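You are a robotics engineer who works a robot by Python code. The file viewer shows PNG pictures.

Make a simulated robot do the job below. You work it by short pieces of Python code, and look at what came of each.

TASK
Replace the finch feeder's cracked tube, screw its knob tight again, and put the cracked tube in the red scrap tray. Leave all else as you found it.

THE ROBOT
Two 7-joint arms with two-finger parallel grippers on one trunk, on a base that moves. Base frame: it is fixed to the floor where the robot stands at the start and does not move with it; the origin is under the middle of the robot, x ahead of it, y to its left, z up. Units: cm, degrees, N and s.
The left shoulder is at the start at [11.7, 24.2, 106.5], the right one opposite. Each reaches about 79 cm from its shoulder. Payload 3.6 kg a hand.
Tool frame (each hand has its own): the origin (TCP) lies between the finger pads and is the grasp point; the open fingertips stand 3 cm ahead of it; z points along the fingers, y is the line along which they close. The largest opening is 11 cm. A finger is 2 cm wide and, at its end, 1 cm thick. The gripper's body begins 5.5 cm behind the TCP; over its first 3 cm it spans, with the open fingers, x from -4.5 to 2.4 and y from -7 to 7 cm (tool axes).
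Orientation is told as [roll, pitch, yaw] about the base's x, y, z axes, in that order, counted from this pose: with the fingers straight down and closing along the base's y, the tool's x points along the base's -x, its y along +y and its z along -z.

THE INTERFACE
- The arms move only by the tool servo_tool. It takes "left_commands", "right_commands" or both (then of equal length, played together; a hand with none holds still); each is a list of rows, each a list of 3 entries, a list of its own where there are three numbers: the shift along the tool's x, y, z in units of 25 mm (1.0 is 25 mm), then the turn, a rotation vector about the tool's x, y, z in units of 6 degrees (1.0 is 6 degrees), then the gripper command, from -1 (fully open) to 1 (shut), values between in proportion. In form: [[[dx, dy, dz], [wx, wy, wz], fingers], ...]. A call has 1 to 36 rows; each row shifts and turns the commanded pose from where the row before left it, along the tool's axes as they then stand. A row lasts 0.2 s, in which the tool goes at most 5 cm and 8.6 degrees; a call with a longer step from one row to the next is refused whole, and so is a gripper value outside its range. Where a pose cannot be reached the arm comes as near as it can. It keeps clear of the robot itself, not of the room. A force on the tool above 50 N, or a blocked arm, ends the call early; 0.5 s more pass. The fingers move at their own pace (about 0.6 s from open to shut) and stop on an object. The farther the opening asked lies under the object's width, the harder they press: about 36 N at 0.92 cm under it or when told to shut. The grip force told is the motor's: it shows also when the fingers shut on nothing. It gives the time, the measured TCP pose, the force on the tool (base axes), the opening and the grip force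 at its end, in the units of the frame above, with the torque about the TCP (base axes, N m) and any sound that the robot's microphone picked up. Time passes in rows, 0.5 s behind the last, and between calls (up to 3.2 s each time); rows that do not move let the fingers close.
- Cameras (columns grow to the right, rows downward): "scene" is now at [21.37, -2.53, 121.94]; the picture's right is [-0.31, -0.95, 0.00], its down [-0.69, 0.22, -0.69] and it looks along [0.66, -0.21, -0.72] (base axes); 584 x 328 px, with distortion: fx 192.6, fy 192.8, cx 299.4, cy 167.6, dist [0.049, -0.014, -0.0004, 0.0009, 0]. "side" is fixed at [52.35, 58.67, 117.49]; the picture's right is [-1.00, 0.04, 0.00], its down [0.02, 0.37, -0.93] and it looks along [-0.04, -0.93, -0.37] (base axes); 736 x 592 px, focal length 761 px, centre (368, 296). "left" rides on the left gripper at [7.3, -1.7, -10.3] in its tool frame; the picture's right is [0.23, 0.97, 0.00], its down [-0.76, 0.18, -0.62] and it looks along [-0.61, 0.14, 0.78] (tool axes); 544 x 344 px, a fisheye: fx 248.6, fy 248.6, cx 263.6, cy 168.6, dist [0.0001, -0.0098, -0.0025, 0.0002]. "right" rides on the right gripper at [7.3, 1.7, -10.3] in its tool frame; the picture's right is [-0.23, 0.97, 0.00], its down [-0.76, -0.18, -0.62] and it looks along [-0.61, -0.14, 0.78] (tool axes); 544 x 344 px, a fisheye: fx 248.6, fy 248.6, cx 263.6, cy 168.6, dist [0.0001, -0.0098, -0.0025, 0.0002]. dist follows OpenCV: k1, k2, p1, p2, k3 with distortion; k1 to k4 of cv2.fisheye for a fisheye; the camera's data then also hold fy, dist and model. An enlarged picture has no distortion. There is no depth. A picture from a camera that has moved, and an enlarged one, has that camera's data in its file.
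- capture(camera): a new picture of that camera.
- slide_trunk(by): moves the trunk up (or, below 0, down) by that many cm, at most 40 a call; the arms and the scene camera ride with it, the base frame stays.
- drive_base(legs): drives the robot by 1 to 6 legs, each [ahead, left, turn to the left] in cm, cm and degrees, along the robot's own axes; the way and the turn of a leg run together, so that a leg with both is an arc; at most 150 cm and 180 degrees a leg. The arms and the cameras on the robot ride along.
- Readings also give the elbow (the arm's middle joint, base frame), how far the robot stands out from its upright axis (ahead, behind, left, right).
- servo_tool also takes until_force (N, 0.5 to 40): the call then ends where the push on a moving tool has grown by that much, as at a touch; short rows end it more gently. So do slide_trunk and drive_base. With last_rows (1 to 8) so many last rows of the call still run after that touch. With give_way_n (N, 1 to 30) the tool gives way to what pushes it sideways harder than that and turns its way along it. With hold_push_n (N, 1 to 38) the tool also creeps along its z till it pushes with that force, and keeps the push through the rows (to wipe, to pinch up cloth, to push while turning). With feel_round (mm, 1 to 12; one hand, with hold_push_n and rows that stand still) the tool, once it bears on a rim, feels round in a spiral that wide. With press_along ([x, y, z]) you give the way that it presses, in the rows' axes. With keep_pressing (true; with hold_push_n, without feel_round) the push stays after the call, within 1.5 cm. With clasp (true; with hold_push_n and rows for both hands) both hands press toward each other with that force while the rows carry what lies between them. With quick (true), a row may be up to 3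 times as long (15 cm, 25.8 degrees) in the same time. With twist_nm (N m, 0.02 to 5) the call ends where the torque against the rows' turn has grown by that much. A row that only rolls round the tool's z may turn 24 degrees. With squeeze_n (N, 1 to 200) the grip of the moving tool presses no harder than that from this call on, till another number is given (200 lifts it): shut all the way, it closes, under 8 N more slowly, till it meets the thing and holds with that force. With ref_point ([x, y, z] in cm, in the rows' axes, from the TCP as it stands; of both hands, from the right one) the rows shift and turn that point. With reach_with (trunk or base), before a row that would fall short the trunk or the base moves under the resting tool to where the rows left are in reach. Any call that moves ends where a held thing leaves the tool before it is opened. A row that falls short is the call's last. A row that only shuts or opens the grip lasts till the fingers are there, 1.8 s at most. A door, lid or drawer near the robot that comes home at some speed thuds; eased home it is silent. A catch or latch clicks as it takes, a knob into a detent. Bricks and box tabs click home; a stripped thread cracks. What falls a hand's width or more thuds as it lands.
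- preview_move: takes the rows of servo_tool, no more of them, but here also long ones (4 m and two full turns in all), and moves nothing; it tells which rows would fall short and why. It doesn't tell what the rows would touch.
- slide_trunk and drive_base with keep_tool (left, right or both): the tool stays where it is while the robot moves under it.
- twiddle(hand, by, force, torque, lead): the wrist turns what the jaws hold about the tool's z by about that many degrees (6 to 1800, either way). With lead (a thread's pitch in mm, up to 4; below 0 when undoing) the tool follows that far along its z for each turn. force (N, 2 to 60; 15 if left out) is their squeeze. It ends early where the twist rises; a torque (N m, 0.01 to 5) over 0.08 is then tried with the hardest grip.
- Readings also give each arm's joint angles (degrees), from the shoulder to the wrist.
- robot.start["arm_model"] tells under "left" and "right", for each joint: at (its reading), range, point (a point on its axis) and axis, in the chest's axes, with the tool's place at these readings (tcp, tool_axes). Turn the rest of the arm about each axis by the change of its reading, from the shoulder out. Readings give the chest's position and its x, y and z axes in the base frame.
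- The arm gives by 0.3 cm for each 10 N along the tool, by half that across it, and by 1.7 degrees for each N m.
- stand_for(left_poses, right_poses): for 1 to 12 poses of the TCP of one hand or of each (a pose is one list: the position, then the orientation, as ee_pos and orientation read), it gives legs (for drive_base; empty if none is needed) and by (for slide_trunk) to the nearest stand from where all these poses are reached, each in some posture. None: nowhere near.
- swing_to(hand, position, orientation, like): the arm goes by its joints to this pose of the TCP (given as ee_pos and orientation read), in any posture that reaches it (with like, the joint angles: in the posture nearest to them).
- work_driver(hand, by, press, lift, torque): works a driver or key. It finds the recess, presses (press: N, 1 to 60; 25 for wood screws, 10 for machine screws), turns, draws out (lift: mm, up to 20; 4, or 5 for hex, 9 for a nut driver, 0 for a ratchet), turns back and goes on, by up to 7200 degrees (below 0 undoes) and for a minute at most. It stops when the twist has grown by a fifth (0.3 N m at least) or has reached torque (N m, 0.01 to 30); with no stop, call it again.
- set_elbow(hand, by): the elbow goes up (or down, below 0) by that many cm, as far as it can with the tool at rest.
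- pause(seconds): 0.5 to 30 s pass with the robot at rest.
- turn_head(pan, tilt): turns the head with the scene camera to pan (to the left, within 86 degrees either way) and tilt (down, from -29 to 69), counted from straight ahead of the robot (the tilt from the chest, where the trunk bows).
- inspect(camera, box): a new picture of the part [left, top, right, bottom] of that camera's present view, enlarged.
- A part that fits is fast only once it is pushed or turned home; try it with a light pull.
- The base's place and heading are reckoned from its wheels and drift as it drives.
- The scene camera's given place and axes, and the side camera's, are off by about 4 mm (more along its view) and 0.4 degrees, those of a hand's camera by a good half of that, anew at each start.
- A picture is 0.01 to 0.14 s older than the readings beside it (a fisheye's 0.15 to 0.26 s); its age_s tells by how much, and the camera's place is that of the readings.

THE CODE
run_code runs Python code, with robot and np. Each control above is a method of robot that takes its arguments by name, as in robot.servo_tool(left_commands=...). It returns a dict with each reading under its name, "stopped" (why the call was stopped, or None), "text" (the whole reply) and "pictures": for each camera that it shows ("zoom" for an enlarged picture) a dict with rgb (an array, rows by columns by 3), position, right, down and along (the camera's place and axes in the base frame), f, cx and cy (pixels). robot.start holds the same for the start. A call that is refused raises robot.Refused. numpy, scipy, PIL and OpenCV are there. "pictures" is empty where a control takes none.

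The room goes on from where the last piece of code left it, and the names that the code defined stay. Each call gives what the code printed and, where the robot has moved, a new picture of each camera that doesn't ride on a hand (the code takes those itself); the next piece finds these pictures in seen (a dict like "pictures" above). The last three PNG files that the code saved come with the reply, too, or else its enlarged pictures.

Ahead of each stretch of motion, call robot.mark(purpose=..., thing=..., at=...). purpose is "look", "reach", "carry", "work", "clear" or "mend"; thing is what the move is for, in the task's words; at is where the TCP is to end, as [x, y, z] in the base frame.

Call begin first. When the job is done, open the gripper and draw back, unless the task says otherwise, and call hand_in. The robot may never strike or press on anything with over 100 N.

Request:
begin()

```text
The code runs in /workdir/runs/start0.
time_s: 0.0
left_ee_pos: [34.71, -2.35, 108.63]
left_orientation: [-0.2, -0.1, 0.1]
left_contact_force: [0.1, 0.7, 0.3]
left_moment: [0.02, -0.05, 0.0]
left_gripper_width: 11.01
left_gripper_force: 0.1
left_joint angles: [141.3, 9.5, -83.0, 105.5, 163.9, -112.2, 135.6]
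left_elbow: [37.09, 26.56, 124.93]
right_ee_pos: [22.9, -57.9, 107.73]
right_orientation: [-0.1, -0.1, 0.0]
right_contact_force: [-0.8, 0.3, -0.6]
right_moment: [0.0, 0.01, -0.01]
right_gripper_width: 11.02
right_gripper_force: 0.1
right_joint angles: [137.7, 10.9, 68.9, 105.5, 17.9, 114.9, 18.4]
right_elbow: [36.68, -32.63, 123.44]
trunk travel left (down, up): [-18.3, 58.0]
robot x, y, heading: [-0.09, 0.43, -0.2]
stands out: [44.6, 27.0, 32.0, 65.0]
chest position: [9.85, 0.04, 106.93]
chest axes: [[0.9623, 0.0, -0.2719], [0.0, 1.0, 0.0002], [0.2719, -0.0002, 0.9623]]
head pan, tilt: [-18.0, 46.3]
at 0 s; pictures: scene, side
```

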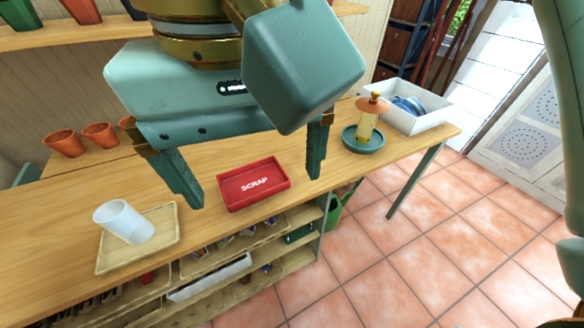

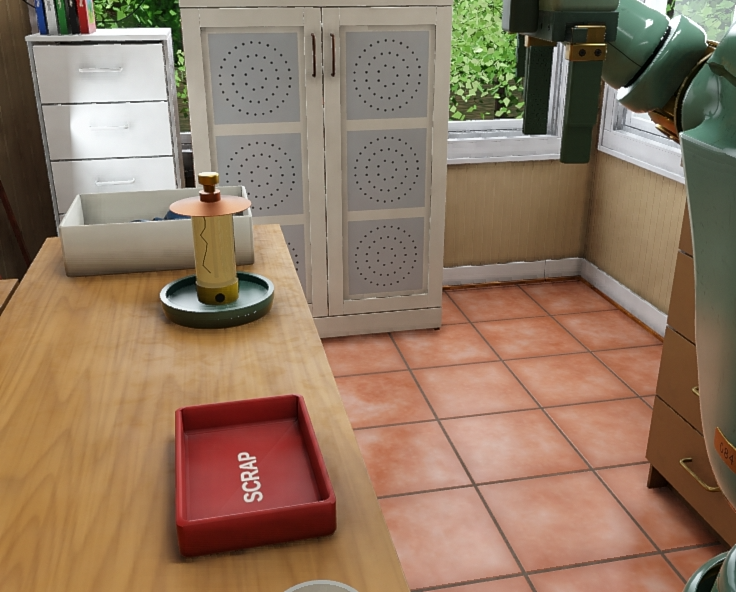

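```python
import numpy as np, cv2
from PIL import Image
print(robot.start.keys())
print(robot.start['arm_model'])
a=robot.inspect(camera='side',box=[145,160,295,335]); ZA=a['pictures']['zoom']; print(a['text'])
b=robot.inspect(camera='scene',box=[330,80,410,160]); ZB=b['pictures']['zoom']
c=robot.inspect(camera='scene',box=[80,185,190,285]); ZC=c['pictures']['zoom']
print({k:v for k,v in ZA.items() if k!='rgb'})
print({k:v for k,v in robot.start['pictures']['scene'].items() if k!='rgb'})
```

```text
dict_keys(['stopped', 'text', 'time_s', 'left_ee_pos', 'left_orientation', 'left_contact_force', 'left_moment', 'left_gripper_width', 'left_gripper_force', 'left_joint angles', 'left_elbow', 'right_ee_pos', 'right_orientation', 'right_contact_force', 'right_moment', 'right_gripper_width', 'right_gripper_force', 'right_joint angles', 'right_elbow', 'trunk travel left (down, up)', 'robot x, y, heading', 'stands out', 'chest position', 'chest axes', 'head pan, tilt', 'pictures', 'arm_model'])
{'left': {'at': [141.33, 9.46, -82.97, 105.47, 163.86, -112.18, 135.61], 'range': [[-66.0, 170.0], [-23.0, 147.0], [-147.0, 147.0], [2.0, 144.0], [-164.0, 164.0], [-164.0, 164.0], [-172.0, 172.0]], 'point': [[1.93, 17.39, 0.01], [1.93, 24.19, 0.01], [7.7, 25.73, 7.22], [21.17, 26.46, 24.64], [21.44, 17.07, 26.89], [18.34, -2.27, 26.71], [19.84, -2.28, 21.42]], 'axis': [[0.0, -1.0, 0.0002], [-0.7812, 0.0001, 0.6243], [-0.6158, -0.1644, -0.7705], [0.7878, -0.1209, -0.6039], [0.1583, 0.9873, 0.0089], [-0.7194, 0.6191, 0.315], [-0.2726, 0.0017, 0.9621]], 'slides': [False, False, False, False, False, False, False], 'tcp': [23.52, -2.3, 8.43], 'tool_axes': [[-0.9621, -0.001, -0.2726], [-0.0005, 1.0, -0.0019], [0.2726, -0.0017, -0.9621]]}, 'right': {'at': [137.72, 10.89, 68.88, 105.48, 17.91, 114.92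, 18.44], 'range': [[-66.0, 170.0], [-23.0, 147.0], [-147.0, 147.0], [2.0, 144.0], [-164.0, 164.0], [-164.0, 164.0], [-172.0, 172.0]], 'point': [[1.93, -17.35, 0.02], [1.93, -24.15, 0.02], [8.11, -25.92, 6.82], [21.4, -32.71, 23.03], [17.91, -41.63, 24.36], [7.19, -57.93, 22.68], [8.68, -57.93, 17.38]], 'axis': [[0.0, -1.0, 0.0002], [0.7403, -0.0002, -0.6723], [0.6602, -0.1888, 0.727], [0.6448, -0.3541, -0.6774], [-0.5476, -0.8323, -0.0862], [0.3994, -0.8216, -0.4068], [0.2718, -0.0002, -0.9624]], 'slides': [False, False, False, False, False, False, False], 'tcp': [12.35, -57.93, 4.39], 'tool_axes': [[-0.9624, 0.0002, -0.2718], [0.0002, 1.0, -0.0001], [0.2718, -0.0002, -0.9624]]}}
3.38 times; it has an f, cx and cy of its own
{'position': array([ 52.35,  58.67, 117.49]), 'right': array([-0.999 ,  0.0437,  0.    ]), 'down': array([ 0.0162,  0.3698, -0.929 ]), 'along': array([-0.0406, -0.9281, -0.3701]), 'f': 2573.7, 'cx': 868.7, 'cy': 460.1, 'age_s': 0.117}
{'position': array([ 21.37,  -2.53, 121.94]), 'right': array([-0.3093, -0.951 ,  0.    ]), 'down': array([-0.6883,  0.2239, -0.69  ]), 'along': array([ 0.6562, -0.2135, -0.7238]), 'f': 192.6, 'cx': 299.4, 'cy': 167.6, 'fy': 192.8, 'dist': array([ 0.049 , -0.014 , -0.0004,  0.0009,  0.    ]), 'model': 'radial', 'age_s': 0.095}
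at 0 s; pictures: 002_zoom.png, 003_zoom.png, 004_zoom.png
```

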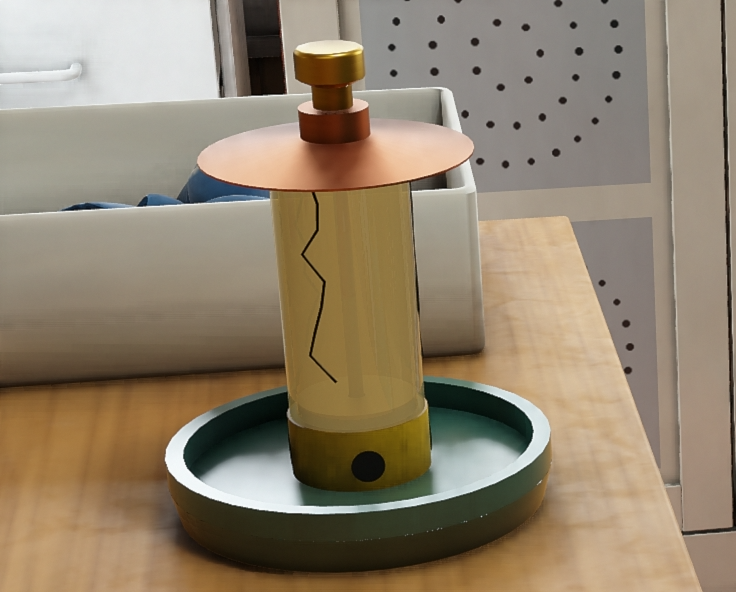

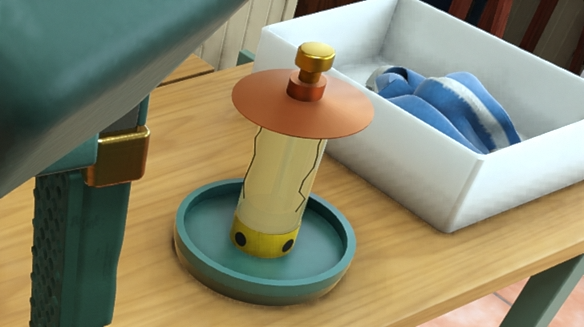

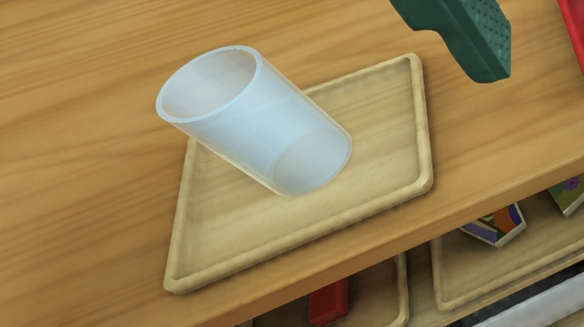

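```python
def ray(P,u,v):
    f=P['f']; fy=P.get('fy',f)
    if 'dist' in P and P.get('dist') is not None:
        K=np.array([[f,0,P['cx']],[0,fy,P['cy']],[0,0,1.]])
        pt=np.array([[[u,v]]],float)
        if 'fish' in str(P.get('model')):
            x,y=cv2.fisheye.undistortPoints(pt,K,np.array(P['dist'],float)[:4]).ravel()
        else:
            x,y=cv2.undistortPoints(pt,K,np.array(P['dist'],float)).ravel()
    else:
        x=(u-P['cx'])/f; y=(v-P['cy'])/fy
    d=np.array(P['along'])+x*np.array(P['right'])+y*np.array(P['down'])
    return np.array(P['position'],float), d/np.linalg.norm(d)
def proj(P,X):
    X=np.atleast_2d(np.array(X,float))-np.array(P['position'])
    c=np.stack([X@np.array(P['right']),X@np.array(P['down']),X@np.array(P['along'])],1)
    f=P['f']; fy=P.get('fy',f)
    K=np.array([[f,0,P['cx']],[0,fy,P['cy']],[0,0,1.]])
    if 'dist' in P and P.get('dist') is not None:
        if 'fish' in str(P.get('model')):
            return cv2.fisheye.projectPoints(c[None],np.zeros(3),np.zeros(3),K,np.array(P['dist'],float)[:4])[0].reshape(-1,2)
        return cv2.projectPoints(c,np.zeros(3),np.zeros(3),K,np.array(P['dist'],float))[0].reshape(-1,2)
    return np.stack([f*c[:,0]/c[:,2]+P['cx'],fy*c[:,1]/c[:,2]+P['cy']],1)
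def tri(*rs):
    A=np.zeros((3,3));b=np.zeros(3)
    for o,d in rs:
        M=np.eye(3)-np.outer(d,d);A+=M;b+=M@o
    X=np.linalg.solve(A,b)
    return X,[np.linalg.norm((np.eye(3)-np.outer(d,d))@(X-o)) for o,d in rs]
def onz(P,u,v,z):
    o,d=ray(P,u,v); return o+d*(z-o[2])/d[2]
np.set_printoptions(precision=2,suppress=True)
S0=robot.start['pictures']['scene']; D0=robot.start['pictures']['side']
print('knob top',tri(ray(ZA,329,47),ray(ZB,316,50)))
print('roof ctr',tri(ray(ZA,335,154),ray(ZB,303,103)))
print('dish rim ctr',tri(ray(ZA,358,443),ray(ZB,265,232)))
print('port',tri(ray(ZA,368,466),ray(ZB,240,239)))
# scrap tray
for s,d in [((216,175),(177,525)),((274,156),(177,408)),((290,181),(301,396)),((228,207),(334,502))]:
    print('tray',tri(ray(S0,*s),ray(D0,*d)))
print('table corner',tri(ray(S0,461,130),ray(D0,279,224)))
print('box corner',tri(ray(ZB,447,233),ray(ZA,483,350)))
Z1=robot.inspect(camera='side',box=[160,160,260,240])['pictures']['zoom']
Z2=robot.inspect(camera='side',box=[155,245,280,340])['pictures']['zoom']
Z3=robot.inspect(camera='side',box=[260,512,380,592])['pictures']['zoom']
```

```text
knob top (array([ 69.18, -42.59,  94.87]), [np.float64(0.17717882463075116), np.float64(0.1771788246307387)])
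roof ctr (array([ 69.33, -42.95,  90.44]), [np.float64(0.17832824488896154), np.float64(0.17832824488897028)])
dish rim ctr (array([ 69.25, -42.87,  77.93]), [np.float64(0.24364642565144504), np.float64(0.24364642565143066)])
port (array([ 68.49, -39.8 ,  78.24]), [np.float64(0.08621832255517181), np.float64(0.08621832255515972)])
tray (array([65.24,  9.22, 78.73]), [np.float64(0.059831840640964556), np.float64(0.05983184064096603)])
tray (array([68.54, -9.05, 78.55]), [np.float64(0.15391602118043723), np.float64(0.15391602118045244)])
tray (array([ 56.28, -11.01,  78.69]), [np.float64(0.029642536323364475), np.float64(0.029642536323356426)])
tray (array([52.94,  6.63, 78.57]), [np.float64(0.07429044941322886), np.float64(0.07429044941323248)])
table corner (array([ 63.12, -82.81,  76.  ]), [np.float64(0.28700330106181154), np.float64(0.2870033010618031)])
box corner (array([ 65.92, -60.91,  75.82]), [np.float64(0.12405026047630843), np.float64(0.12405026047629672)])
at 0 s; pictures: 005_zoom.png, 006_zoom.png, 007_zoom.png
```

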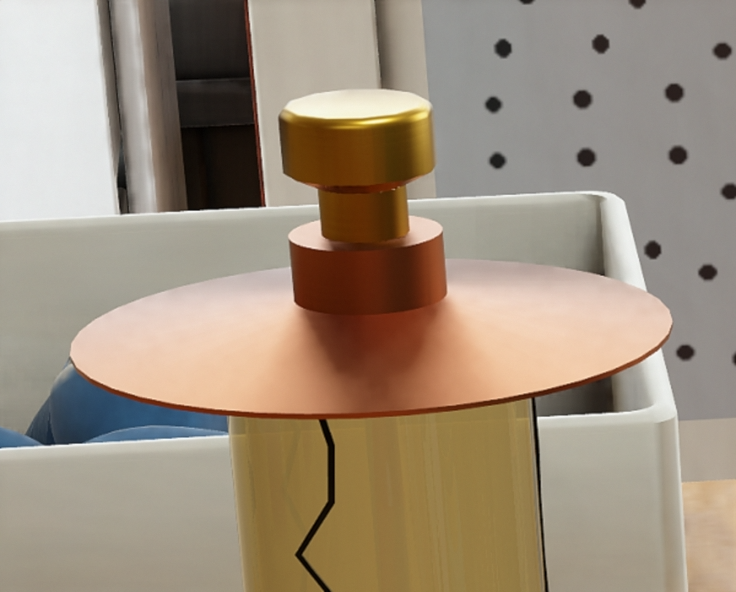

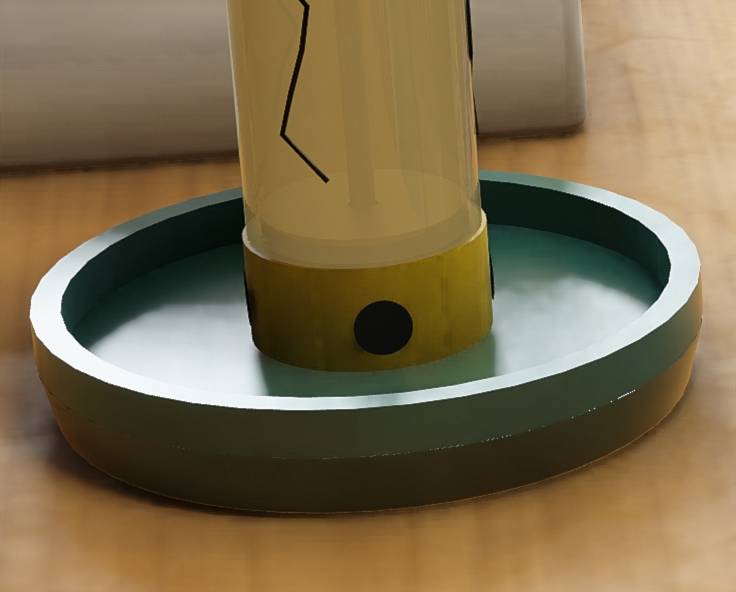

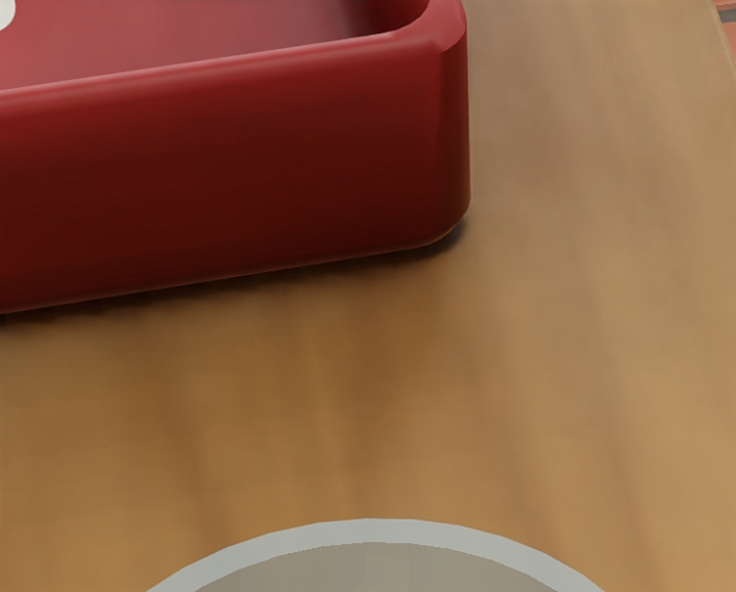

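```python
from scipy.optimize import least_squares
Z4=robot.inspect(camera='scene',box=[345,85,400,125])['pictures']['zoom']
L0=robot.capture(camera='left')['pictures']['left']
R0=robot.capture(camera='right')['pictures']['right']
def save(name,rgb,s=1):
    im=Image.fromarray(np.asarray(rgb).astype(np.uint8))
    if s!=1: im=im.resize((int(im.width*s),int(im.height*s)),Image.LANCZOS)
    im.save(name)
save('a.png',np.vstack([L0['rgb'],R0['rgb']]),1.5)
save('b.png',S0['rgb'],2.5)
save('c.png',Z4['rgb'],2)
def circ(c,z,r,n=720):
    t=np.linspace(0,2*np.pi,n)
    return np.stack([c[0]+r*np.cos(t),c[1]+r*np.sin(t),np.full(n,z)],1)
def fitcirc(P,pts,y=None,z=None,init=(69,-43,85,3)):
    def res(p):
        r=[np.hypot(*(onz(P,u,v,p[2])[:2]-p[:2]))-p[3] for u,v in pts]
        if y is not None: r.append(10*(p[1]-y))
        if z is not None: r.append(10*(p[2]-z))
        return r
    s=least_squares(res,init); return s.x,np.abs(s.fun).max()
y0=-42.8
print('roof rim',fitcirc(Z1,[(70,352),(672,318),(370,414),(150,401),(600,378),(200,283),(560,272),(260,415),(480,404)],y=y0,init=(69,-43,90,6)))
print('hub top',fitcirc(Z1,[(288,236),(443,227),(366,250),(310,248),(420,244),(305,224),(425,217)],y=y0,init=(69,-43,92,1.5)))
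print('hub bot',fitcirc(Z1,[(294,299),(447,290),(370,314),(320,311),(425,306)],y=y0,init=(69,-43,91,1.5)))
print('knob top',fitcirc(Z1,[(284,108),(428,102),(356,89),(356,120)],y=y0,init=(69,-43,95,1.5)))
print('knob bot',fitcirc(Z1,[(283,172),(436,165),(360,187),(310,184),(410,181)],y=y0,init=(69,-43,93.5,1.5)))
print('neck bot',fitcirc(Z1,[(322,233),(410,229),(366,242),(340,240),(395,239)],y=y0,init=(69,-43,92.3,.8)))
print('dish rim out',fitcirc(Z2,[(30,312),(701,262),(350,409),(150,395),(560,376),(120,228),(560,180),(660,328),(60,355)],y=y0,init=(69,-43,78,8)))
print('dish bot',fitcirc(Z2,[(360,513),(150,493),(560,474),(70,445),(670,405)],y=y0,init=(69,-43,75.5,8)))
print('collar top',fitcirc(Z2,[(242,236),(487,218),(360,268),(290,264),(440,254)],y=y0,init=(69,-43,79,3)))
print('collar bot',fitcirc(Z2,[(251,338),(493,320),(370,371),(300,367),(450,356)],y=y0,init=(69,-43,77,3)))
print('spigot top',fitcirc(Z2,[(258,212),(467,198),(360,168),(360,240),(300,236),(430,228)],y=y0,init=(69,-43,80,2.5)))
print('new tube top',fitcirc(ZC,[(156,105),(175,68),(235,45),(262,62),(245,100),(180,123),(210,116)],z=87,init=(50,25,87,3)))
print('new tube bot',fitcirc(ZC,[(273,183),(295,196),(335,178),(352,145),(335,131),(295,143)],z=76.2,init=(50,25,76,3)))
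```

```text
roof rim (array([ 69.32, -42.8 ,  90.67,   5.48]), np.float64(0.0844226258728904))
hub top (array([ 69.28, -42.8 ,  92.61,   1.41]), np.float64(0.04625874568804056))
hub bot (array([ 69.29, -42.8 ,  91.43,   1.38]), np.float64(0.022109831132844926))
knob top (array([ 69.29, -42.8 ,  94.98,   1.29]), np.float64(0.006875732776677079))
knob bot (array([ 69.3 , -42.8 ,  93.78,   1.37]), np.float64(0.04104470699599294))
neck bot (array([ 69.26, -42.8 ,  92.62,   0.79]), np.float64(0.04872249561461284))
dish rim out (array([ 69.2 , -42.8 ,  78.29,   7.94]), np.float64(0.06844767728208456))
dish bot (array([ 69.37, -42.8 ,  75.5 ,   7.39]), np.float64(0.030628107534242055))
collar top (array([ 69.26, -42.8 ,  79.76,   2.89]), np.float64(0.005906543229103889))
collar bot (array([ 69.26, -42.8 ,  77.15,   2.88]), np.float64(0.016262372661242974))
spigot top (array([ 69.25, -42.8 ,  80.32,   2.5 ]), np.float64(0.05351161110818525))
new tube top (array([53.56, 27.16, 87.  ,  2.86]), np.float64(0.30754304078175165))
new tube bot (array([53.34, 27.02, 76.2 ,  2.57]), np.float64(0.07053916973373608))
at 0 s; pictures: a.png, b.png, c.png
```

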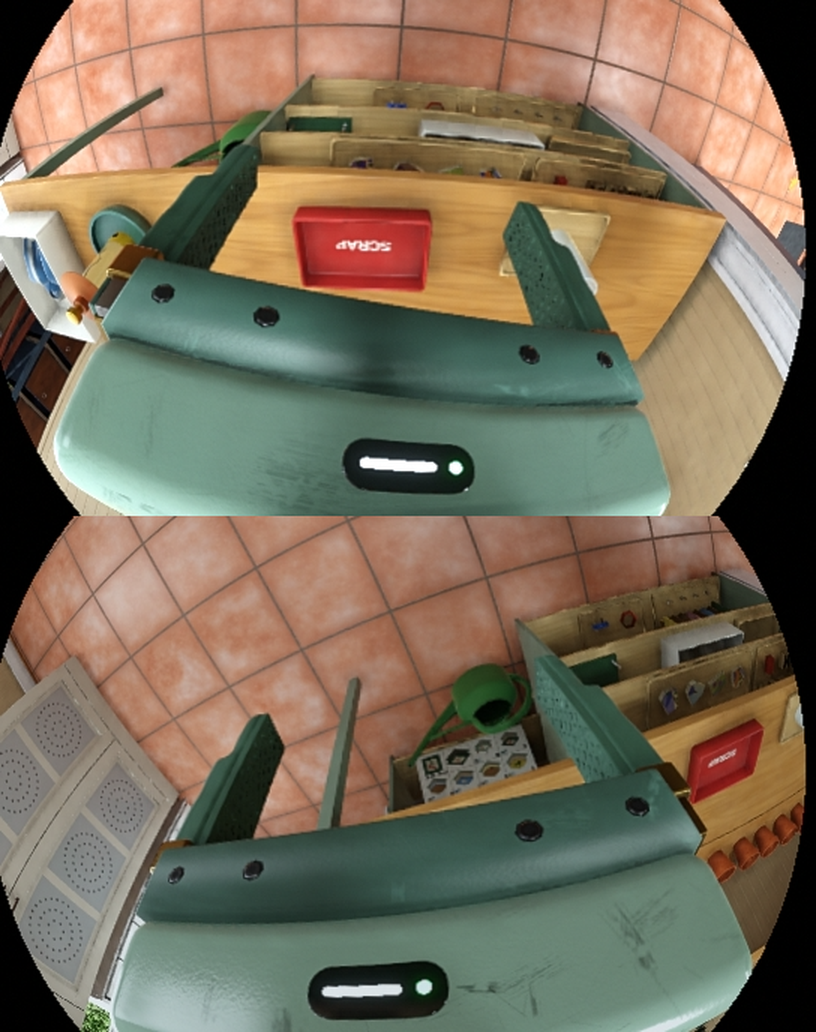

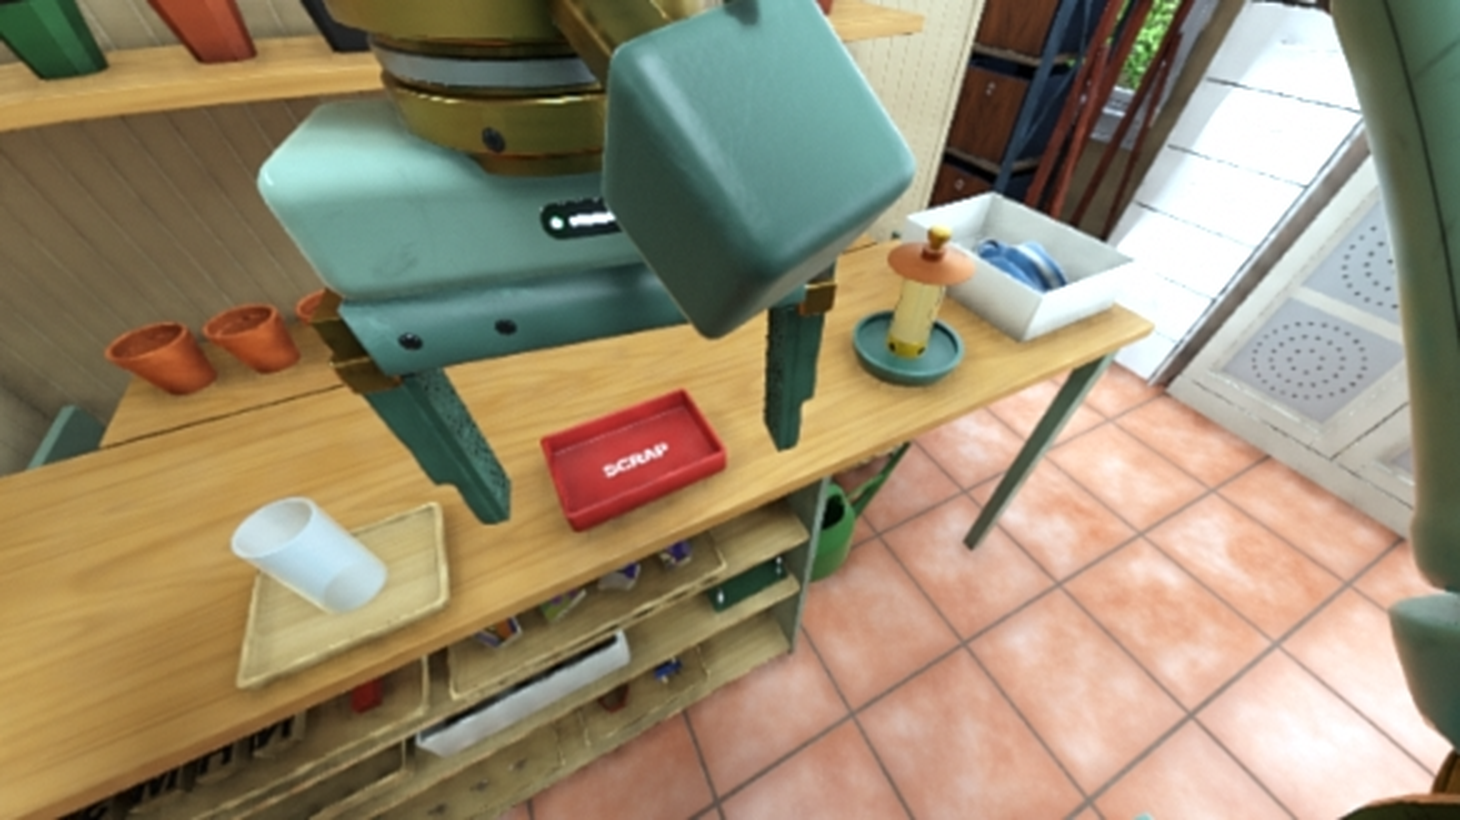

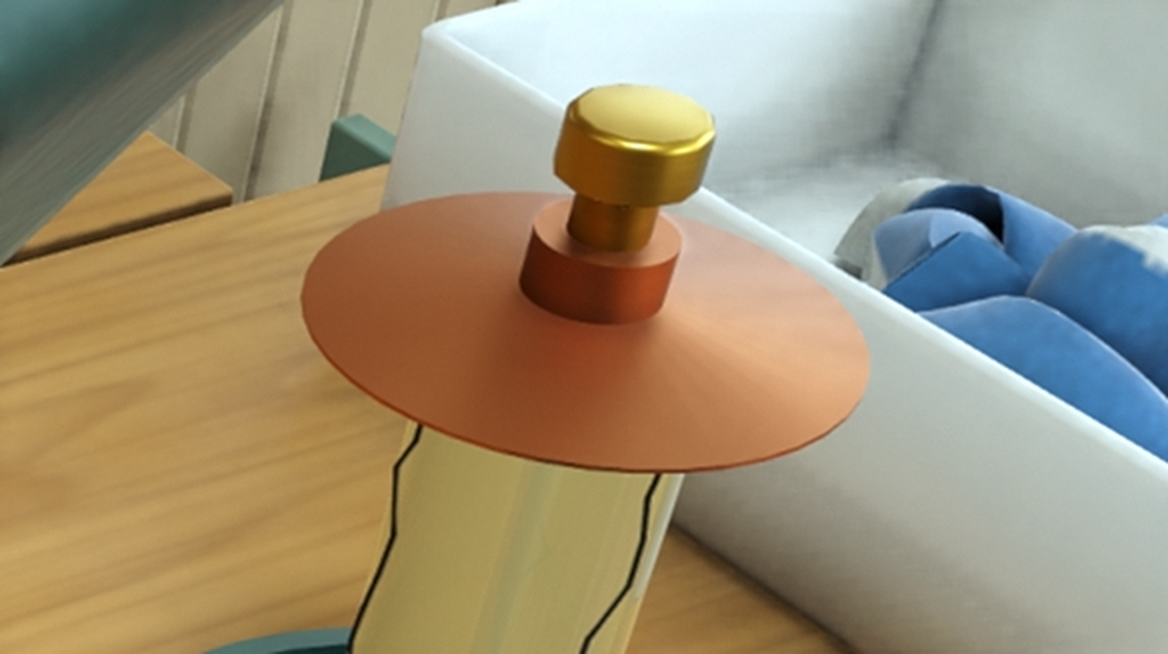

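```python
from scipy.spatial.transform import Rotation as Rot, Slerp
RREF=np.diag([-1.,1,-1])
def o2R(o): return Rot.from_euler('xyz',o,degrees=True).as_matrix()@RREF
def R2o(R): return Rot.from_matrix(R@RREF).as_euler('xyz',degrees=True)
print('edge',onz(D0,279,224,75.5),onz(D0,410,590,75.5),onz(D0,322,345,75.5))
print('far edge',onz(D0,47,238,75.5),onz(D0,0,316,75.5))
print('box',onz(D0,67,277,75.5),onz(D0,254,263,75.5),tri(ray(ZB,480,157),ray(ZA,475,192)))
print('drawers foot',onz(D0,650,487,0),onz(D0,736,560,0),'cabinet',onz(D0,440,330,0))
print('can',tri(ray(S0,832/2.5,500/2.5),ray(R0,495/1.5,(710-516)/1.5)))
print('shelf foot',onz(S0,793/2.5,652/2.5,0),'leg',onz(S0,970/2.5,548/2.5,0))
AM=robot.start['arm_model']
def fk(hand,q):
    m=AM[hand]; R=np.eye(3); t=np.zeros(3); pts=[]
    for i in range(7):
        a=np.array(m['axis'][i]);a=a/np.linalg.norm(a);p=np.array(m['point'][i])
        pts.append(R@p+t)
        Ri=Rot.from_rotvec(a*np.radians(q[i]-m['at'][i])).as_matrix()
        t=R@(p-Ri@p)+t; R=R@Ri
    return R@np.array(m['tcp'])+t, R@np.array(m['tool_axes']).T, np.array(pts)
CP=np.array(robot.start['chest position']);CA=np.array(robot.start['chest axes']).T
p,R,_=fk('left',AM['left']['at']);print(CP+CA@p,R2o(CA@R))
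def ik(hand,pos,R,q0,cp,ca):
    m=AM[hand];lo,hi=np.array(m['range']).T
    q0=np.clip(q0,lo+.2,hi-.2)
    def res(q):
        p,Rq,_=fk(hand,q)
        return np.r_[cp+ca@p-pos,30*Rot.from_matrix(ca@Rq@R.T).as_rotvec(),0.002*(q-q0)]
    s=least_squares(res,q0,bounds=(lo,hi)); return s.x,np.linalg.norm(s.fun[:6])
def chest(X,Y,h):
    Rz=Rot.from_euler('z',h,degrees=True).as_matrix(); return Rz@CP+[X,Y,0],Rz@CA
Lp=[[63.5,-35.5,81,0,-30,-52],[69.3,-42.8,90,0,0,-30],[69.3,-42.8,106,0,0,-30],[60.7,-1,86,0,0,0],[53.4,27,87,0,0,10],[69.3,-42.8,106,0,0,-30]]
Rp=[[69.3,-42.8,97,0,0,0],[69.3,-42.8,103,0,0,0],[64,-55,80,0,0,60],[60,-62,102,0,0,0]]
print(robot.stand_for(left_poses=Lp,right_poses=Rp))
for st in [(18,-37,0),(18,-33,0),(18,-37,-8),(19,-40,9)]:
    cp,ca=chest(*st);print(st)
    for hand,PP in (('left',Lp),('right',Rp)):
        q=np.array(AM[hand]['at'])
        for P in PP:
            q,e=ik(hand,np.array(P[:3]),o2R(P[3:]),q,cp,ca);print(' ',hand,P,q.round(0),round(e,2))
```

```text
edge [ 63.47 -85.4   75.5 ] [47.2  13.59 75.5 ] [ 54.39 -29.91  75.5 ]
far edge [105.62 -78.09  75.5 ] [ 99.5  -41.33  75.5 ]
box [ 95.23 -56.88  75.5 ] [ 66.15 -62.37  75.5 ] (array([ 65.85, -60.27,  84.07]), [np.float64(0.01930896967473003), np.float64(0.01930896967476301)])
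drawers foot [ -26.87 -100.83   -0.  ] [-35.57 -73.44   0.  ] cabinet [  13.98 -200.34    0.  ]
can (array([ 73.64, -40.22,  27.59]), [np.float64(2.1749249526460295), np.float64(2.174924952646028)])
shelf foot [ 55.93 -24.88   0.  ] leg [ 66.3  -81.38   0.  ]
[ 34.78  -2.26 108.65] [-0.09 -0.04  0.06]
{'stopped': None, 'text': 'legs: [[22.5, -30.0, 0.0], [0.0, 0.0, -15.0]]\nby: 10.0', 'legs': [[22.5, -30.0, 0.0], [0.0, 0.0, -15.0]], 'by': 10.0, 'pictures': {}}
(18, -37, 0)
  left [63.5, -35.5, 81, 0, -30, -52] [ 96.  31. -99. 125.  74. -74.  71.] 0.0
  left [69.3, -42.8, 90, 0, 0, -30] [ 114.    1.  -96.   80.  132. -103.   81.] 0.0
  left [69.3, -42.8, 106, 0, 0, -30] [ 132.   -2.  -92.   68.  157. -120.   82.] 0.0
  left [60.7, -1, 86, 0, 0, 0] [ 116.   79. -104.  124.  122. -103.   78.] 0.0
  left [53.4, 27, 87, 0, 0, 10] [ 121.  103. -102.   91.  124. -113.   36.] 0.0
  left [69.3, -42.8, 106, 0, 0, -30] [ 136.   -2.  -98.   68.  159. -114.   77.] 0.0
  right [69.3, -42.8, 97, 0, 0, 0] [118. -23. 147.   2. -21. 148. 142.] 13.31
  right [69.3, -42.8, 103, 0, 0, 0] [126. -23. 147.   2. -33. 164. 129.] 11.96
  right [64, -55, 80, 0, 0, 60] [ 95. -10. 147.   2. -11. 122.  88.] 20.72
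  right [60, -62, 102, 0, 0, 0] [170. -23. 147. 114.  17.  78. 112.] 6.22
(18, -33, 0)
  left [63.5, -35.5, 81, 0, -30, -52] [  97.   23. -100.  120.   74.  -75.   75.] 0.0
  left [69.3, -42.8, 90, 0, 0, -30] [ 112.   -7.  -94.   71.  132. -106.   81.] 0.0
  left [69.3, -42.8, 106, 0, 0, -30] [ 130.  -10.  -89.   58.  156. -124.   83.] 0.0
  left [60.7, -1, 86, 0, 0, 0] [ 112.   74. -100.  127.  121. -104.   86.] 0.0
  left [53.4, 27, 87, 0, 0, 10] [ 117.  104.  -99.  100.  125. -113.   43.] 0.0
  left [69.3, -42.8, 106, 0, 0, -30] [ 134.  -10.  -95.   58.  159. -119.   79.] 0.0
  right [69.3, -42.8, 97, 0, 0, 0] [141. -23. 147.  58.   8. 111. 130.] 14.06
  right [69.3, -42.8, 103, 0, 0, 0] [146. -23. 147.  51.  -2. 125. 128.] 12.79
  right [64, -55, 80, 0, 0, 60] [137. -23. 147. 113.  59.  58.  36.] 7.55
  right [60, -62, 102, 0, 0, 0] [170. -23. 144. 116.  17.  75. 110.] 3.94
(18, -37, -8)
  left [63.5, -35.5, 81, 0, -30, -52] [  96.   42. -100.  133.   70.  -76.   77.] 0.0
  left [69.3, -42.8, 90, 0, 0, -30] [ 116.   13.  -99.   92.  131. -101.   86.] 0.0
  left [69.3, -42.8, 106, 0, 0, -30] [ 134.   11.  -95.   81.  157. -117.   87.] 0.0
  left [60.7, -1, 86, 0, 0, 0] [ 122.   95. -109.  130.  122. -108.   77.] 0.0
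  left [53.4, 27, 87, 0, 0, 10] [ 128.  116. -101.   91.  123. -124.   36.] 0.0
  left [69.3, -42.8, 106, 0, 0, -30] [ 138.   10. -100.   81.  158. -112.   83.] 0.0
  right [69.3, -42.8, 97, 0, 0, 0] [118. -23. 147.   2. -11. 143. 140.] 12.63
  right [69.3, -42.8, 103, 0, 0, 0] [126. -23. 147.   2. -19. 155. 131.] 11.24
  right [64, -55, 80, 0, 0, 60] [ 95. -19. 147.   2. -11. 119.  90.] 17.67
  right [60, -62, 102, 0, 0, 0] [169. -23. 147. 107.  16.  88. 104.] 9.78
(19, -40, 9)
  left [63.5, -35.5, 81, 0, -30, -52] [ 96.  25. -97. 120.  76. -72.  62.] 0.0
  left [69.3, -42.8, 90, 0, 0, -30] [ 114.   -7.  -96.   75.  132. -104.   75.] 0.0
  left [69.3, -42.8, 106, 0, 0, -30] [ 132.  -10.  -90.   62.  157. -121.   76.] 0.0
  left [60.7, -1, 86, 0, 0, 0] [ 112.   67. -100.  117.  122. -102.   72.] 0.0
  left [53.4, 27, 87, 0, 0, 10] [ 113.   87.  -99.   82.  125. -108.   30.] 0.0
  left [69.3, -42.8, 106, 0, 0, -30] [ 136.  -10.  -96.   62.  160. -115.   71.] 0.0
  right [69.3, -42.8, 97, 0, 0, 0] [148. -23. 147.  77.  15. 102. 131.] 14.97
  right [69.3, -42.8, 103, 0, 0, 0] [153. -23. 147.  68.   4. 116. 132.] 13.88
  right [64, -55, 80, 0, 0, 60] [139. -23. 147. 124.  68.  56.  32.] 8.25
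  right [60, -62, 102, 0, 0, 0] [170. -23. 140. 124.  20.  75. 110.] 6.92
at 0 s; pictures: scene, side
```

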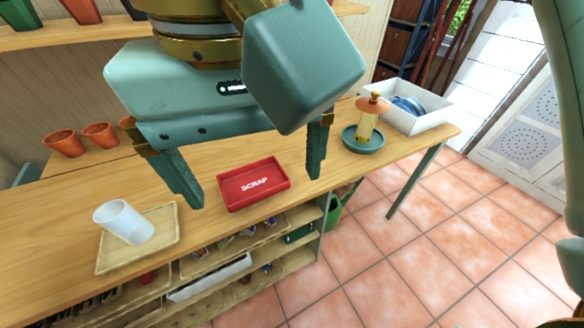

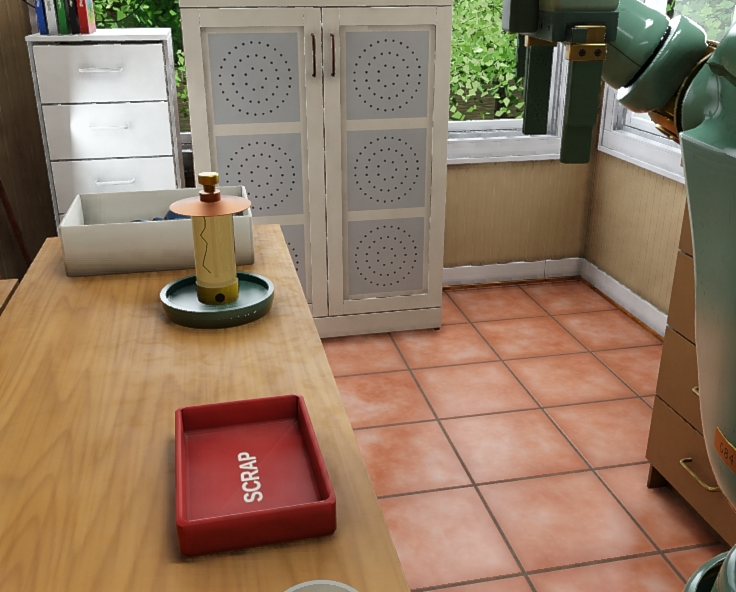

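```python
p,R,_=fk('right',AM['right']['at']);print(CP+CA@p,R2o(CA@R))
def ikpath(hand,q,P,cp,ca,n=25):
    p0,Rq,_=fk(hand,q);p0=cp+ca@p0;Ra=ca@Rq
    sl=Slerp([0,1],Rot.from_matrix([Ra,o2R(P[3:])]));em=0
    for s in np.linspace(0,1,n+1)[1:]:
        pos=p0+(np.array(P[:3])-p0)*s;R=sl(s).as_matrix()
        lo,hi=np.array(AM[hand]['range']).T
        for it in range(4):
            def res(q):
                p,Rq,_=fk(hand,q);return np.r_[cp+ca@p-pos,30*Rot.from_matrix(ca@Rq@R.T).as_rotvec()]
            r=res(q);J=np.stack([(res(q+0.1*e)-r)/0.1 for e in np.eye(7)],1)
            q=np.clip(q-J.T@np.linalg.solve(J@J.T+1e-3*np.eye(6),r),lo,hi)
        em=max(em,np.linalg.norm(res(q)))
    return q,em
Rp=[[69.3,-42.8,104,0,0,60],[69.3,-42.8,97,0,0,60],[64,-55,80,0,0,60],[69.3,-42.8,97,0,0,60],[62,-66,102,0,0,60]]
for st in [(18,-37,0),(19,-33,-5),(20,-31,-10)]:
    cp,ca=chest(*st);print(st)
    for hand,PP in (('left',Lp),('right',Rp)):
        q=np.array(AM[hand]['at'])
        for P in PP:
            q,e=ikpath(hand,q,P,cp,ca,15);print(' ',hand,P,q.round(0),round(e,2),'elbow',cp+ca@fk(hand,q)[2][3])
```

```text
[ 22.93 -57.89 107.78] [ 0.    0.01 -0.01]
(18, -37, 0)
  left [63.5, -35.5, 81, 0, -30, -52] [ 77.  30. -79. 125.  76. -91.  66.] 0.0 elbow [54.9   0.5  93.34]
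  left [69.3, -42.8, 90, 0, 0, -30] [ 106.    1.  -85.   80.  128. -116.   88.] 0.0 elbow [ 60.95 -15.19 106.63]
  left [69.3, -42.8, 106, 0, 0, -30] [ 126.   -2.  -83.   68.  154. -130.   90.] 0.0 elbow [ 58.7  -16.91 117.58]
  left [60.7, -1, 86, 0, 0, 0] [  97.   79.  -83.  124.  122. -109.   80.] 0.0 elbow [ 38.32  17.34 105.44]
  left [53.4, 27, 87, 0, 0, 10] [  98.  103.  -85.   91.  125. -106.   32.] 0.0 elbow [ 25.82  18.31 107.2 ]
  left [69.3, -42.8, 106, 0, 0, -30] [ 121.   -3.  -75.   68.  153. -140.   98.] 0.0 elbow [ 59.4  -17.39 115.3 ]
  right [69.3, -42.8, 104, 0, 0, 60] [121. -23.  74. 137. -17. 164.   9.] 56.44 elbow [ 58.21 -51.51 115.2 ]
  right [69.3, -42.8, 97, 0, 0, 60] [ 79. -23.  24. 119. -41. 164.  16.] 64.16 elbow [ 56.88 -49.99  95.47]
  right [64, -55, 80, 0, 0, 60] [ 47. -23.  22. 125.  28. 164.  -7.] 26.93 elbow [ 47.04 -49.93  82.83]
  right [69.3, -42.8, 97, 0, 0, 60] [ 87. -23.  39. 103. -34. 164.   2.] 54.87 elbow [ 58.3  -50.62  99.05]
  right [62, -66, 102, 0, 0, 60] [103. -23.  55. 123.  -4. 164. -39.] 16.12 elbow [ 59.41 -51.12 106.45]
(19, -33, -5)
  left [63.5, -35.5, 81, 0, -30, -52] [ 80.  30. -83. 127.  74. -93.  76.] 0.0 elbow [59.74  0.7  94.46]
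  left [69.3, -42.8, 90, 0, 0, -30] [ 107.    2.  -86.   82.  128. -115.   93.] 0.0 elbow [ 63.77 -14.45 107.1 ]
  left [69.3, -42.8, 106, 0, 0, -30] [ 127.   -1.  -84.   70.  154. -128.   95.] 0.0 elbow [ 61.29 -15.9  117.95]
  left [60.7, -1, 86, 0, 0, 0] [ 100.   85.  -88.  133.  122. -107.   87.] 0.0 elbow [ 41.14  20.31 106.01]
  left [53.4, 27, 87, 0, 0, 10] [ 105.  114.  -90.  102.  125. -108.   37.] 0.0 elbow [ 25.2   20.52 106.53]
  left [69.3, -42.8, 106, 0, 0, -30] [ 119.   -3.  -72.   70.  154. -144.  108.] 0.0 elbow [ 62.26 -16.77 114.49]
  right [69.3, -42.8, 104, 0, 0, 60] [127. -23.  82. 138. -19. 164.   5.] 56.37 elbow [ 56.96 -50.95 117.63]
  right [69.3, -42.8, 97, 0, 0, 60] [ 61. -23.   2. 113. -25. 164.   7.] 56.15 elbow [ 52.03 -47.93  88.29]
  right [64, -55, 80, 0, 0, 60] [ 48. -23.  23. 123.  30. 164. -11.] 25.72 elbow [ 47.14 -48.48  83.06]
  right [69.3, -42.8, 97, 0, 0, 60] [ 90. -23.  44. 105. -35. 164.  -4.] 54.52 elbow [ 58.34 -50.27 100.51]
  right [62, -66, 102, 0, 0, 60] [103. -23.  57. 119.  -2. 164. -40.] 15.74 elbow [ 59.03 -50.72 106.59]
(20, -31, -10)
  left [63.5, -35.5, 81, 0, -30, -52] [ 82.  32. -87. 131.  73. -94.  85.] 0.0 elbow [63.56  0.25 95.5 ]
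  left [69.3, -42.8, 90, 0, 0, -30] [ 108.    6.  -88.   87.  129. -113.   98.] 0.0 elbow [ 66.68 -14.01 107.59]
  left [69.3, -42.8, 106, 0, 0, -30] [ 128.    4.  -85.   76.  155. -126.   99.] 0.0 elbow [ 64.06 -15.1  118.46]
  left [60.7, -1, 86, 0, 0, 0] [ 105.   93.  -92.  140.  121. -106.   90.] 0.0 elbow [ 42.46  21.44 106.26]
  left [53.4, 27, 87, 0, 0, 10] [ 112.  125.  -93.  107.  125. -114.   40.] 0.0 elbow [ 25.27  20.31 104.62]
  left [69.3, -42.8, 106, 0, 0, -30] [ 117.    1.  -69.   76.  157. -149.  118.] 0.0 elbow [ 65.37 -16.54 113.48]
  right [69.3, -42.8, 104, 0, 0, 60] [162. -23. 132.  96.  10. 164.  -1.] 59.34 elbow [ 47.06 -49.92 129.79]
  right [69.3, -42.8, 97, 0, 0, 60] [170. -23. 147. 115.  39.  75.  69.] 31.69 elbow [ 43.93 -48.82 131.79]
  right [64, -55, 80, 0, 0, 60] [147. -23. 147. 123.  67.  45.  46.] 21.96 elbow [ 52.42 -50.32 124.06]
  right [69.3, -42.8, 97, 0, 0, 60] [170. -23. 147. 115.  39.  75.  69.] 31.86 elbow [ 43.93 -48.82 131.79]
  right [62, -66, 102, 0, 0, 60] [170. -23. 147. 112.  18.  76.  48.] 3.59 elbow [ 43.93 -48.82 131.79]
at 0 s; pictures: none, as the robot has not moved
```

```python
cp,ca=chest(17,-37,0)
q0=np.array(AM['right']['at'])
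rng=np.random.default_rng(0)
for yaw in (0,45,90):
  for seed in ([120,25,-75,95,-30,110,20],[120,25,-75,95,150,-110,60],[100,15,-55,95,-30,130,20]):
    q,e=ik('right',np.array([69.3,-42.8,105]),o2R([0,0,yaw]),np.array(seed,float),cp,ca)
    print(yaw,q.round(0),round(e,2),'elbow',cp+ca@fk('right',q)[2][3])
q,e=ik('right',np.array([69.3,-42.8,105]),o2R([0,0,60]),np.array([120,25,-75,95,-30,110,20.]),cp,ca)
for s in np.linspace(0,1,9):
    p,R,pts=fk('right',q0+(q-q0)*s);print(cp+ca@p,(ca@R)[:,2])
print(onz(D0,686,580,15),onz(D0,686,580,30))
```

```text
0 [ 143.   16. -110.   86.  -87.  104. -150.] 0.0 elbow [ 53.75 -67.23 124.24]
0 [ 136.   18. -100.   86.  156. -113.  103.] 0.0 elbow [ 55.32 -68.01 121.46]
0 [ 138.   18. -102.   86.  -95.  110. -151.] 0.0 elbow [ 54.93 -67.87 122.2 ]
45 [ 166.   -2. -147.   86.  -38.   80.  148.] 0.0 elbow [ 46.38 -58.5  132.16]
45 [ 129.   19.  -89.   86.  154. -123.   67.] 0.0 elbow [ 56.8  -68.28 118.32]
45 [128. -23. 147.   2. -33. 164.  84.] 10.63 elbow [ 56.78 -50.39 115.3 ]
90 [ 149.   14. -119.   86.  -75.   97.  118.] 0.0 elbow [ 52.1  -65.93 126.71]
90 [ 121.   18.  -79.   86.  155. -135.   32.] 0.0 elbow [ 58.02 -67.94 115.14]
90 [ 131.   19.  -93.   86. -107.  120.  118.] 0.0 elbow [ 56.35 -68.27 119.33]
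[ 39.93 -94.89 107.78] [-0. -0. -1.]
[ 29.82 -92.32 120.41] [-0.27 -0.24 -0.93]
[ 21.85 -82.39 131.27] [-0.54 -0.31 -0.79]
[ 18.26 -67.07 137.6 ] [-0.73 -0.2  -0.65]
[ 20.59 -50.09 137.83] [-0.8   0.03 -0.6 ]
[ 29.01 -36.05 132.19] [-0.71  0.25 -0.65]
[ 42.02 -29.04 122.68] [-0.5   0.35 -0.79]
[ 56.67 -31.38 112.48] [-0.23  0.27 -0.94]
[ 69.3 -42.8 105. ] [-0. -0. -1.]
[-12.29 -51.67  15.  ] [ -2.83 -35.52  30.  ]
at 0 s; pictures: none, as the robot has not moved
```

```python
robot.mark(purpose='reach',thing='finch feeder',at=[51.7,-39.4,108.6])
r=robot.drive_base(legs=[[17,-37,0]]);print(r['text']);ST=r
S1=robot.capture(camera='scene')['pictures']['scene']
L1=robot.capture(camera='left')['pictures']['left']
R1=robot.capture(camera='right')['pictures']['right']
save('a.png',np.vstack([L1['rgb'],R1['rgb']]),1.5)
```

```text
time_s: 3.1
left_ee_pos: [51.66, -38.96, 108.64]
left_orientation: [0.0, 0.0, -0.5]
left_contact_force: [-0.4, -0.8, 0.6]
left_moment: [0.02, 0.03, 0.03]
left_gripper_width: 11.01
left_gripper_force: 0.1
left_joint angles: [141.3, 9.4, -83.0, 105.4, 163.9, -112.2, 135.6]
left_elbow: [54.0, -9.96, 125.17]
right_ee_pos: [39.09, -94.42, 107.82]
right_orientation: [0.0, 0.1, -0.6]
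right_contact_force: [0.3, -0.2, -0.4]
right_moment: [0.01, -0.02, -0.02]
right_gripper_width: 11.02
right_gripper_force: 0.0
right_joint angles: [137.7, 10.9, 68.8, 105.5, 17.8, 114.9, 18.4]
right_elbow: [53.14, -69.15, 122.98]
trunk travel left (down, up): [-18.3, 58.0]
robot x, y, heading: [17.09, -36.21, -0.7]
stands out: [44.6, 31.6, 32.0, 65.0]
chest position: [26.55, -36.35, 106.92]
chest axes: [[0.9622, -0.0094, -0.2721], [0.01, 0.9999, 0.0006], [0.2721, -0.0033, 0.9623]]
head pan, tilt: [-18.0, 46.3]
at 3 s; pictures: scene, side, a.png
```

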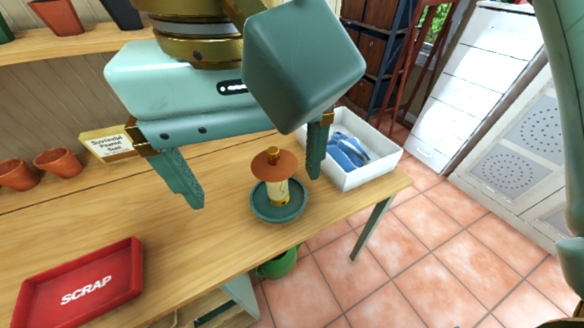

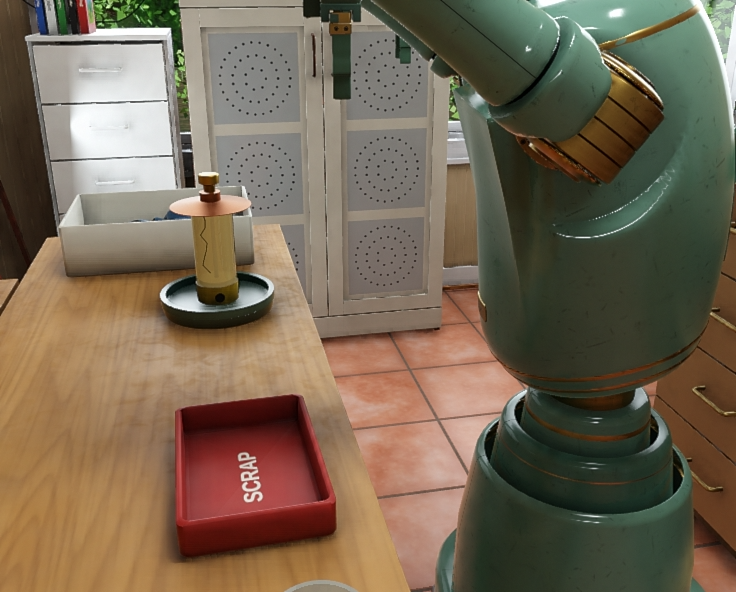

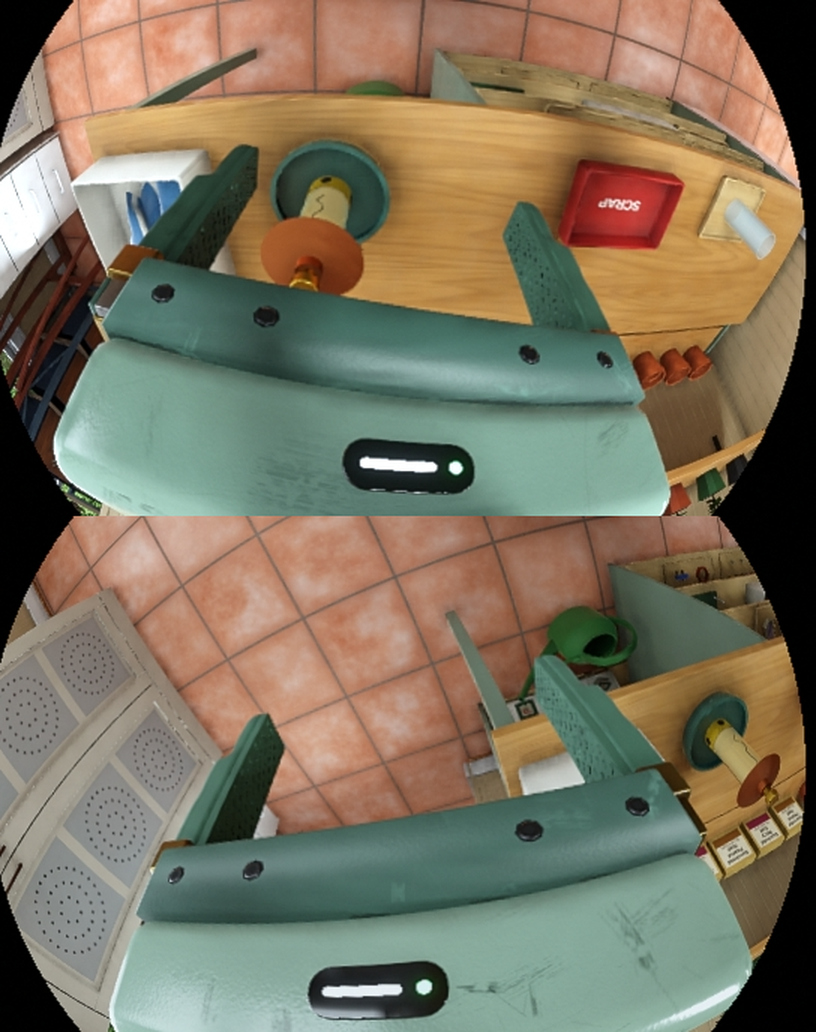

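```python
Z5=robot.inspect(camera='scene',box=[238,140,318,230])['pictures']['zoom']
Z6=robot.inspect(camera='left',box=[160,88,275,200])['pictures']['zoom']
Z7=robot.inspect(camera='right',box=[445,110,530,200])['pictures']['zoom']
MODEL=[(95.0,1.29),(93.75,1.39),(92.61,0.8),(92.61,1.41),(91.43,1.40),(90.67,5.49),(79.76,2.89),(77.15,2.89),(78.29,7.94),(78.29,7.2)]
def overlay(P,c,dz=0,s=2,model=MODEL,col=(255,0,255),n=48,im=None):
    if im is None: im=cv2.resize(np.ascontiguousarray(P['rgb']).astype(np.uint8),None,fx=s,fy=s,interpolation=cv2.INTER_CUBIC)
    for z,r in model:
        for u,v in proj(P,circ(c,z+dz,r,n)):
            if abs(u)<5000 and abs(v)<5000: cv2.circle(im,(int(round((u+.5)*s-.5)),int(round((v+.5)*s-.5))),1,col,-1)
    return im
for n,P in zip('abc',(Z5,Z6,Z7)): save(n+'.png',overlay(P,(69.28,-42.8)))
```

```text
at 3 s; pictures: a.png, b.png, c.png
```

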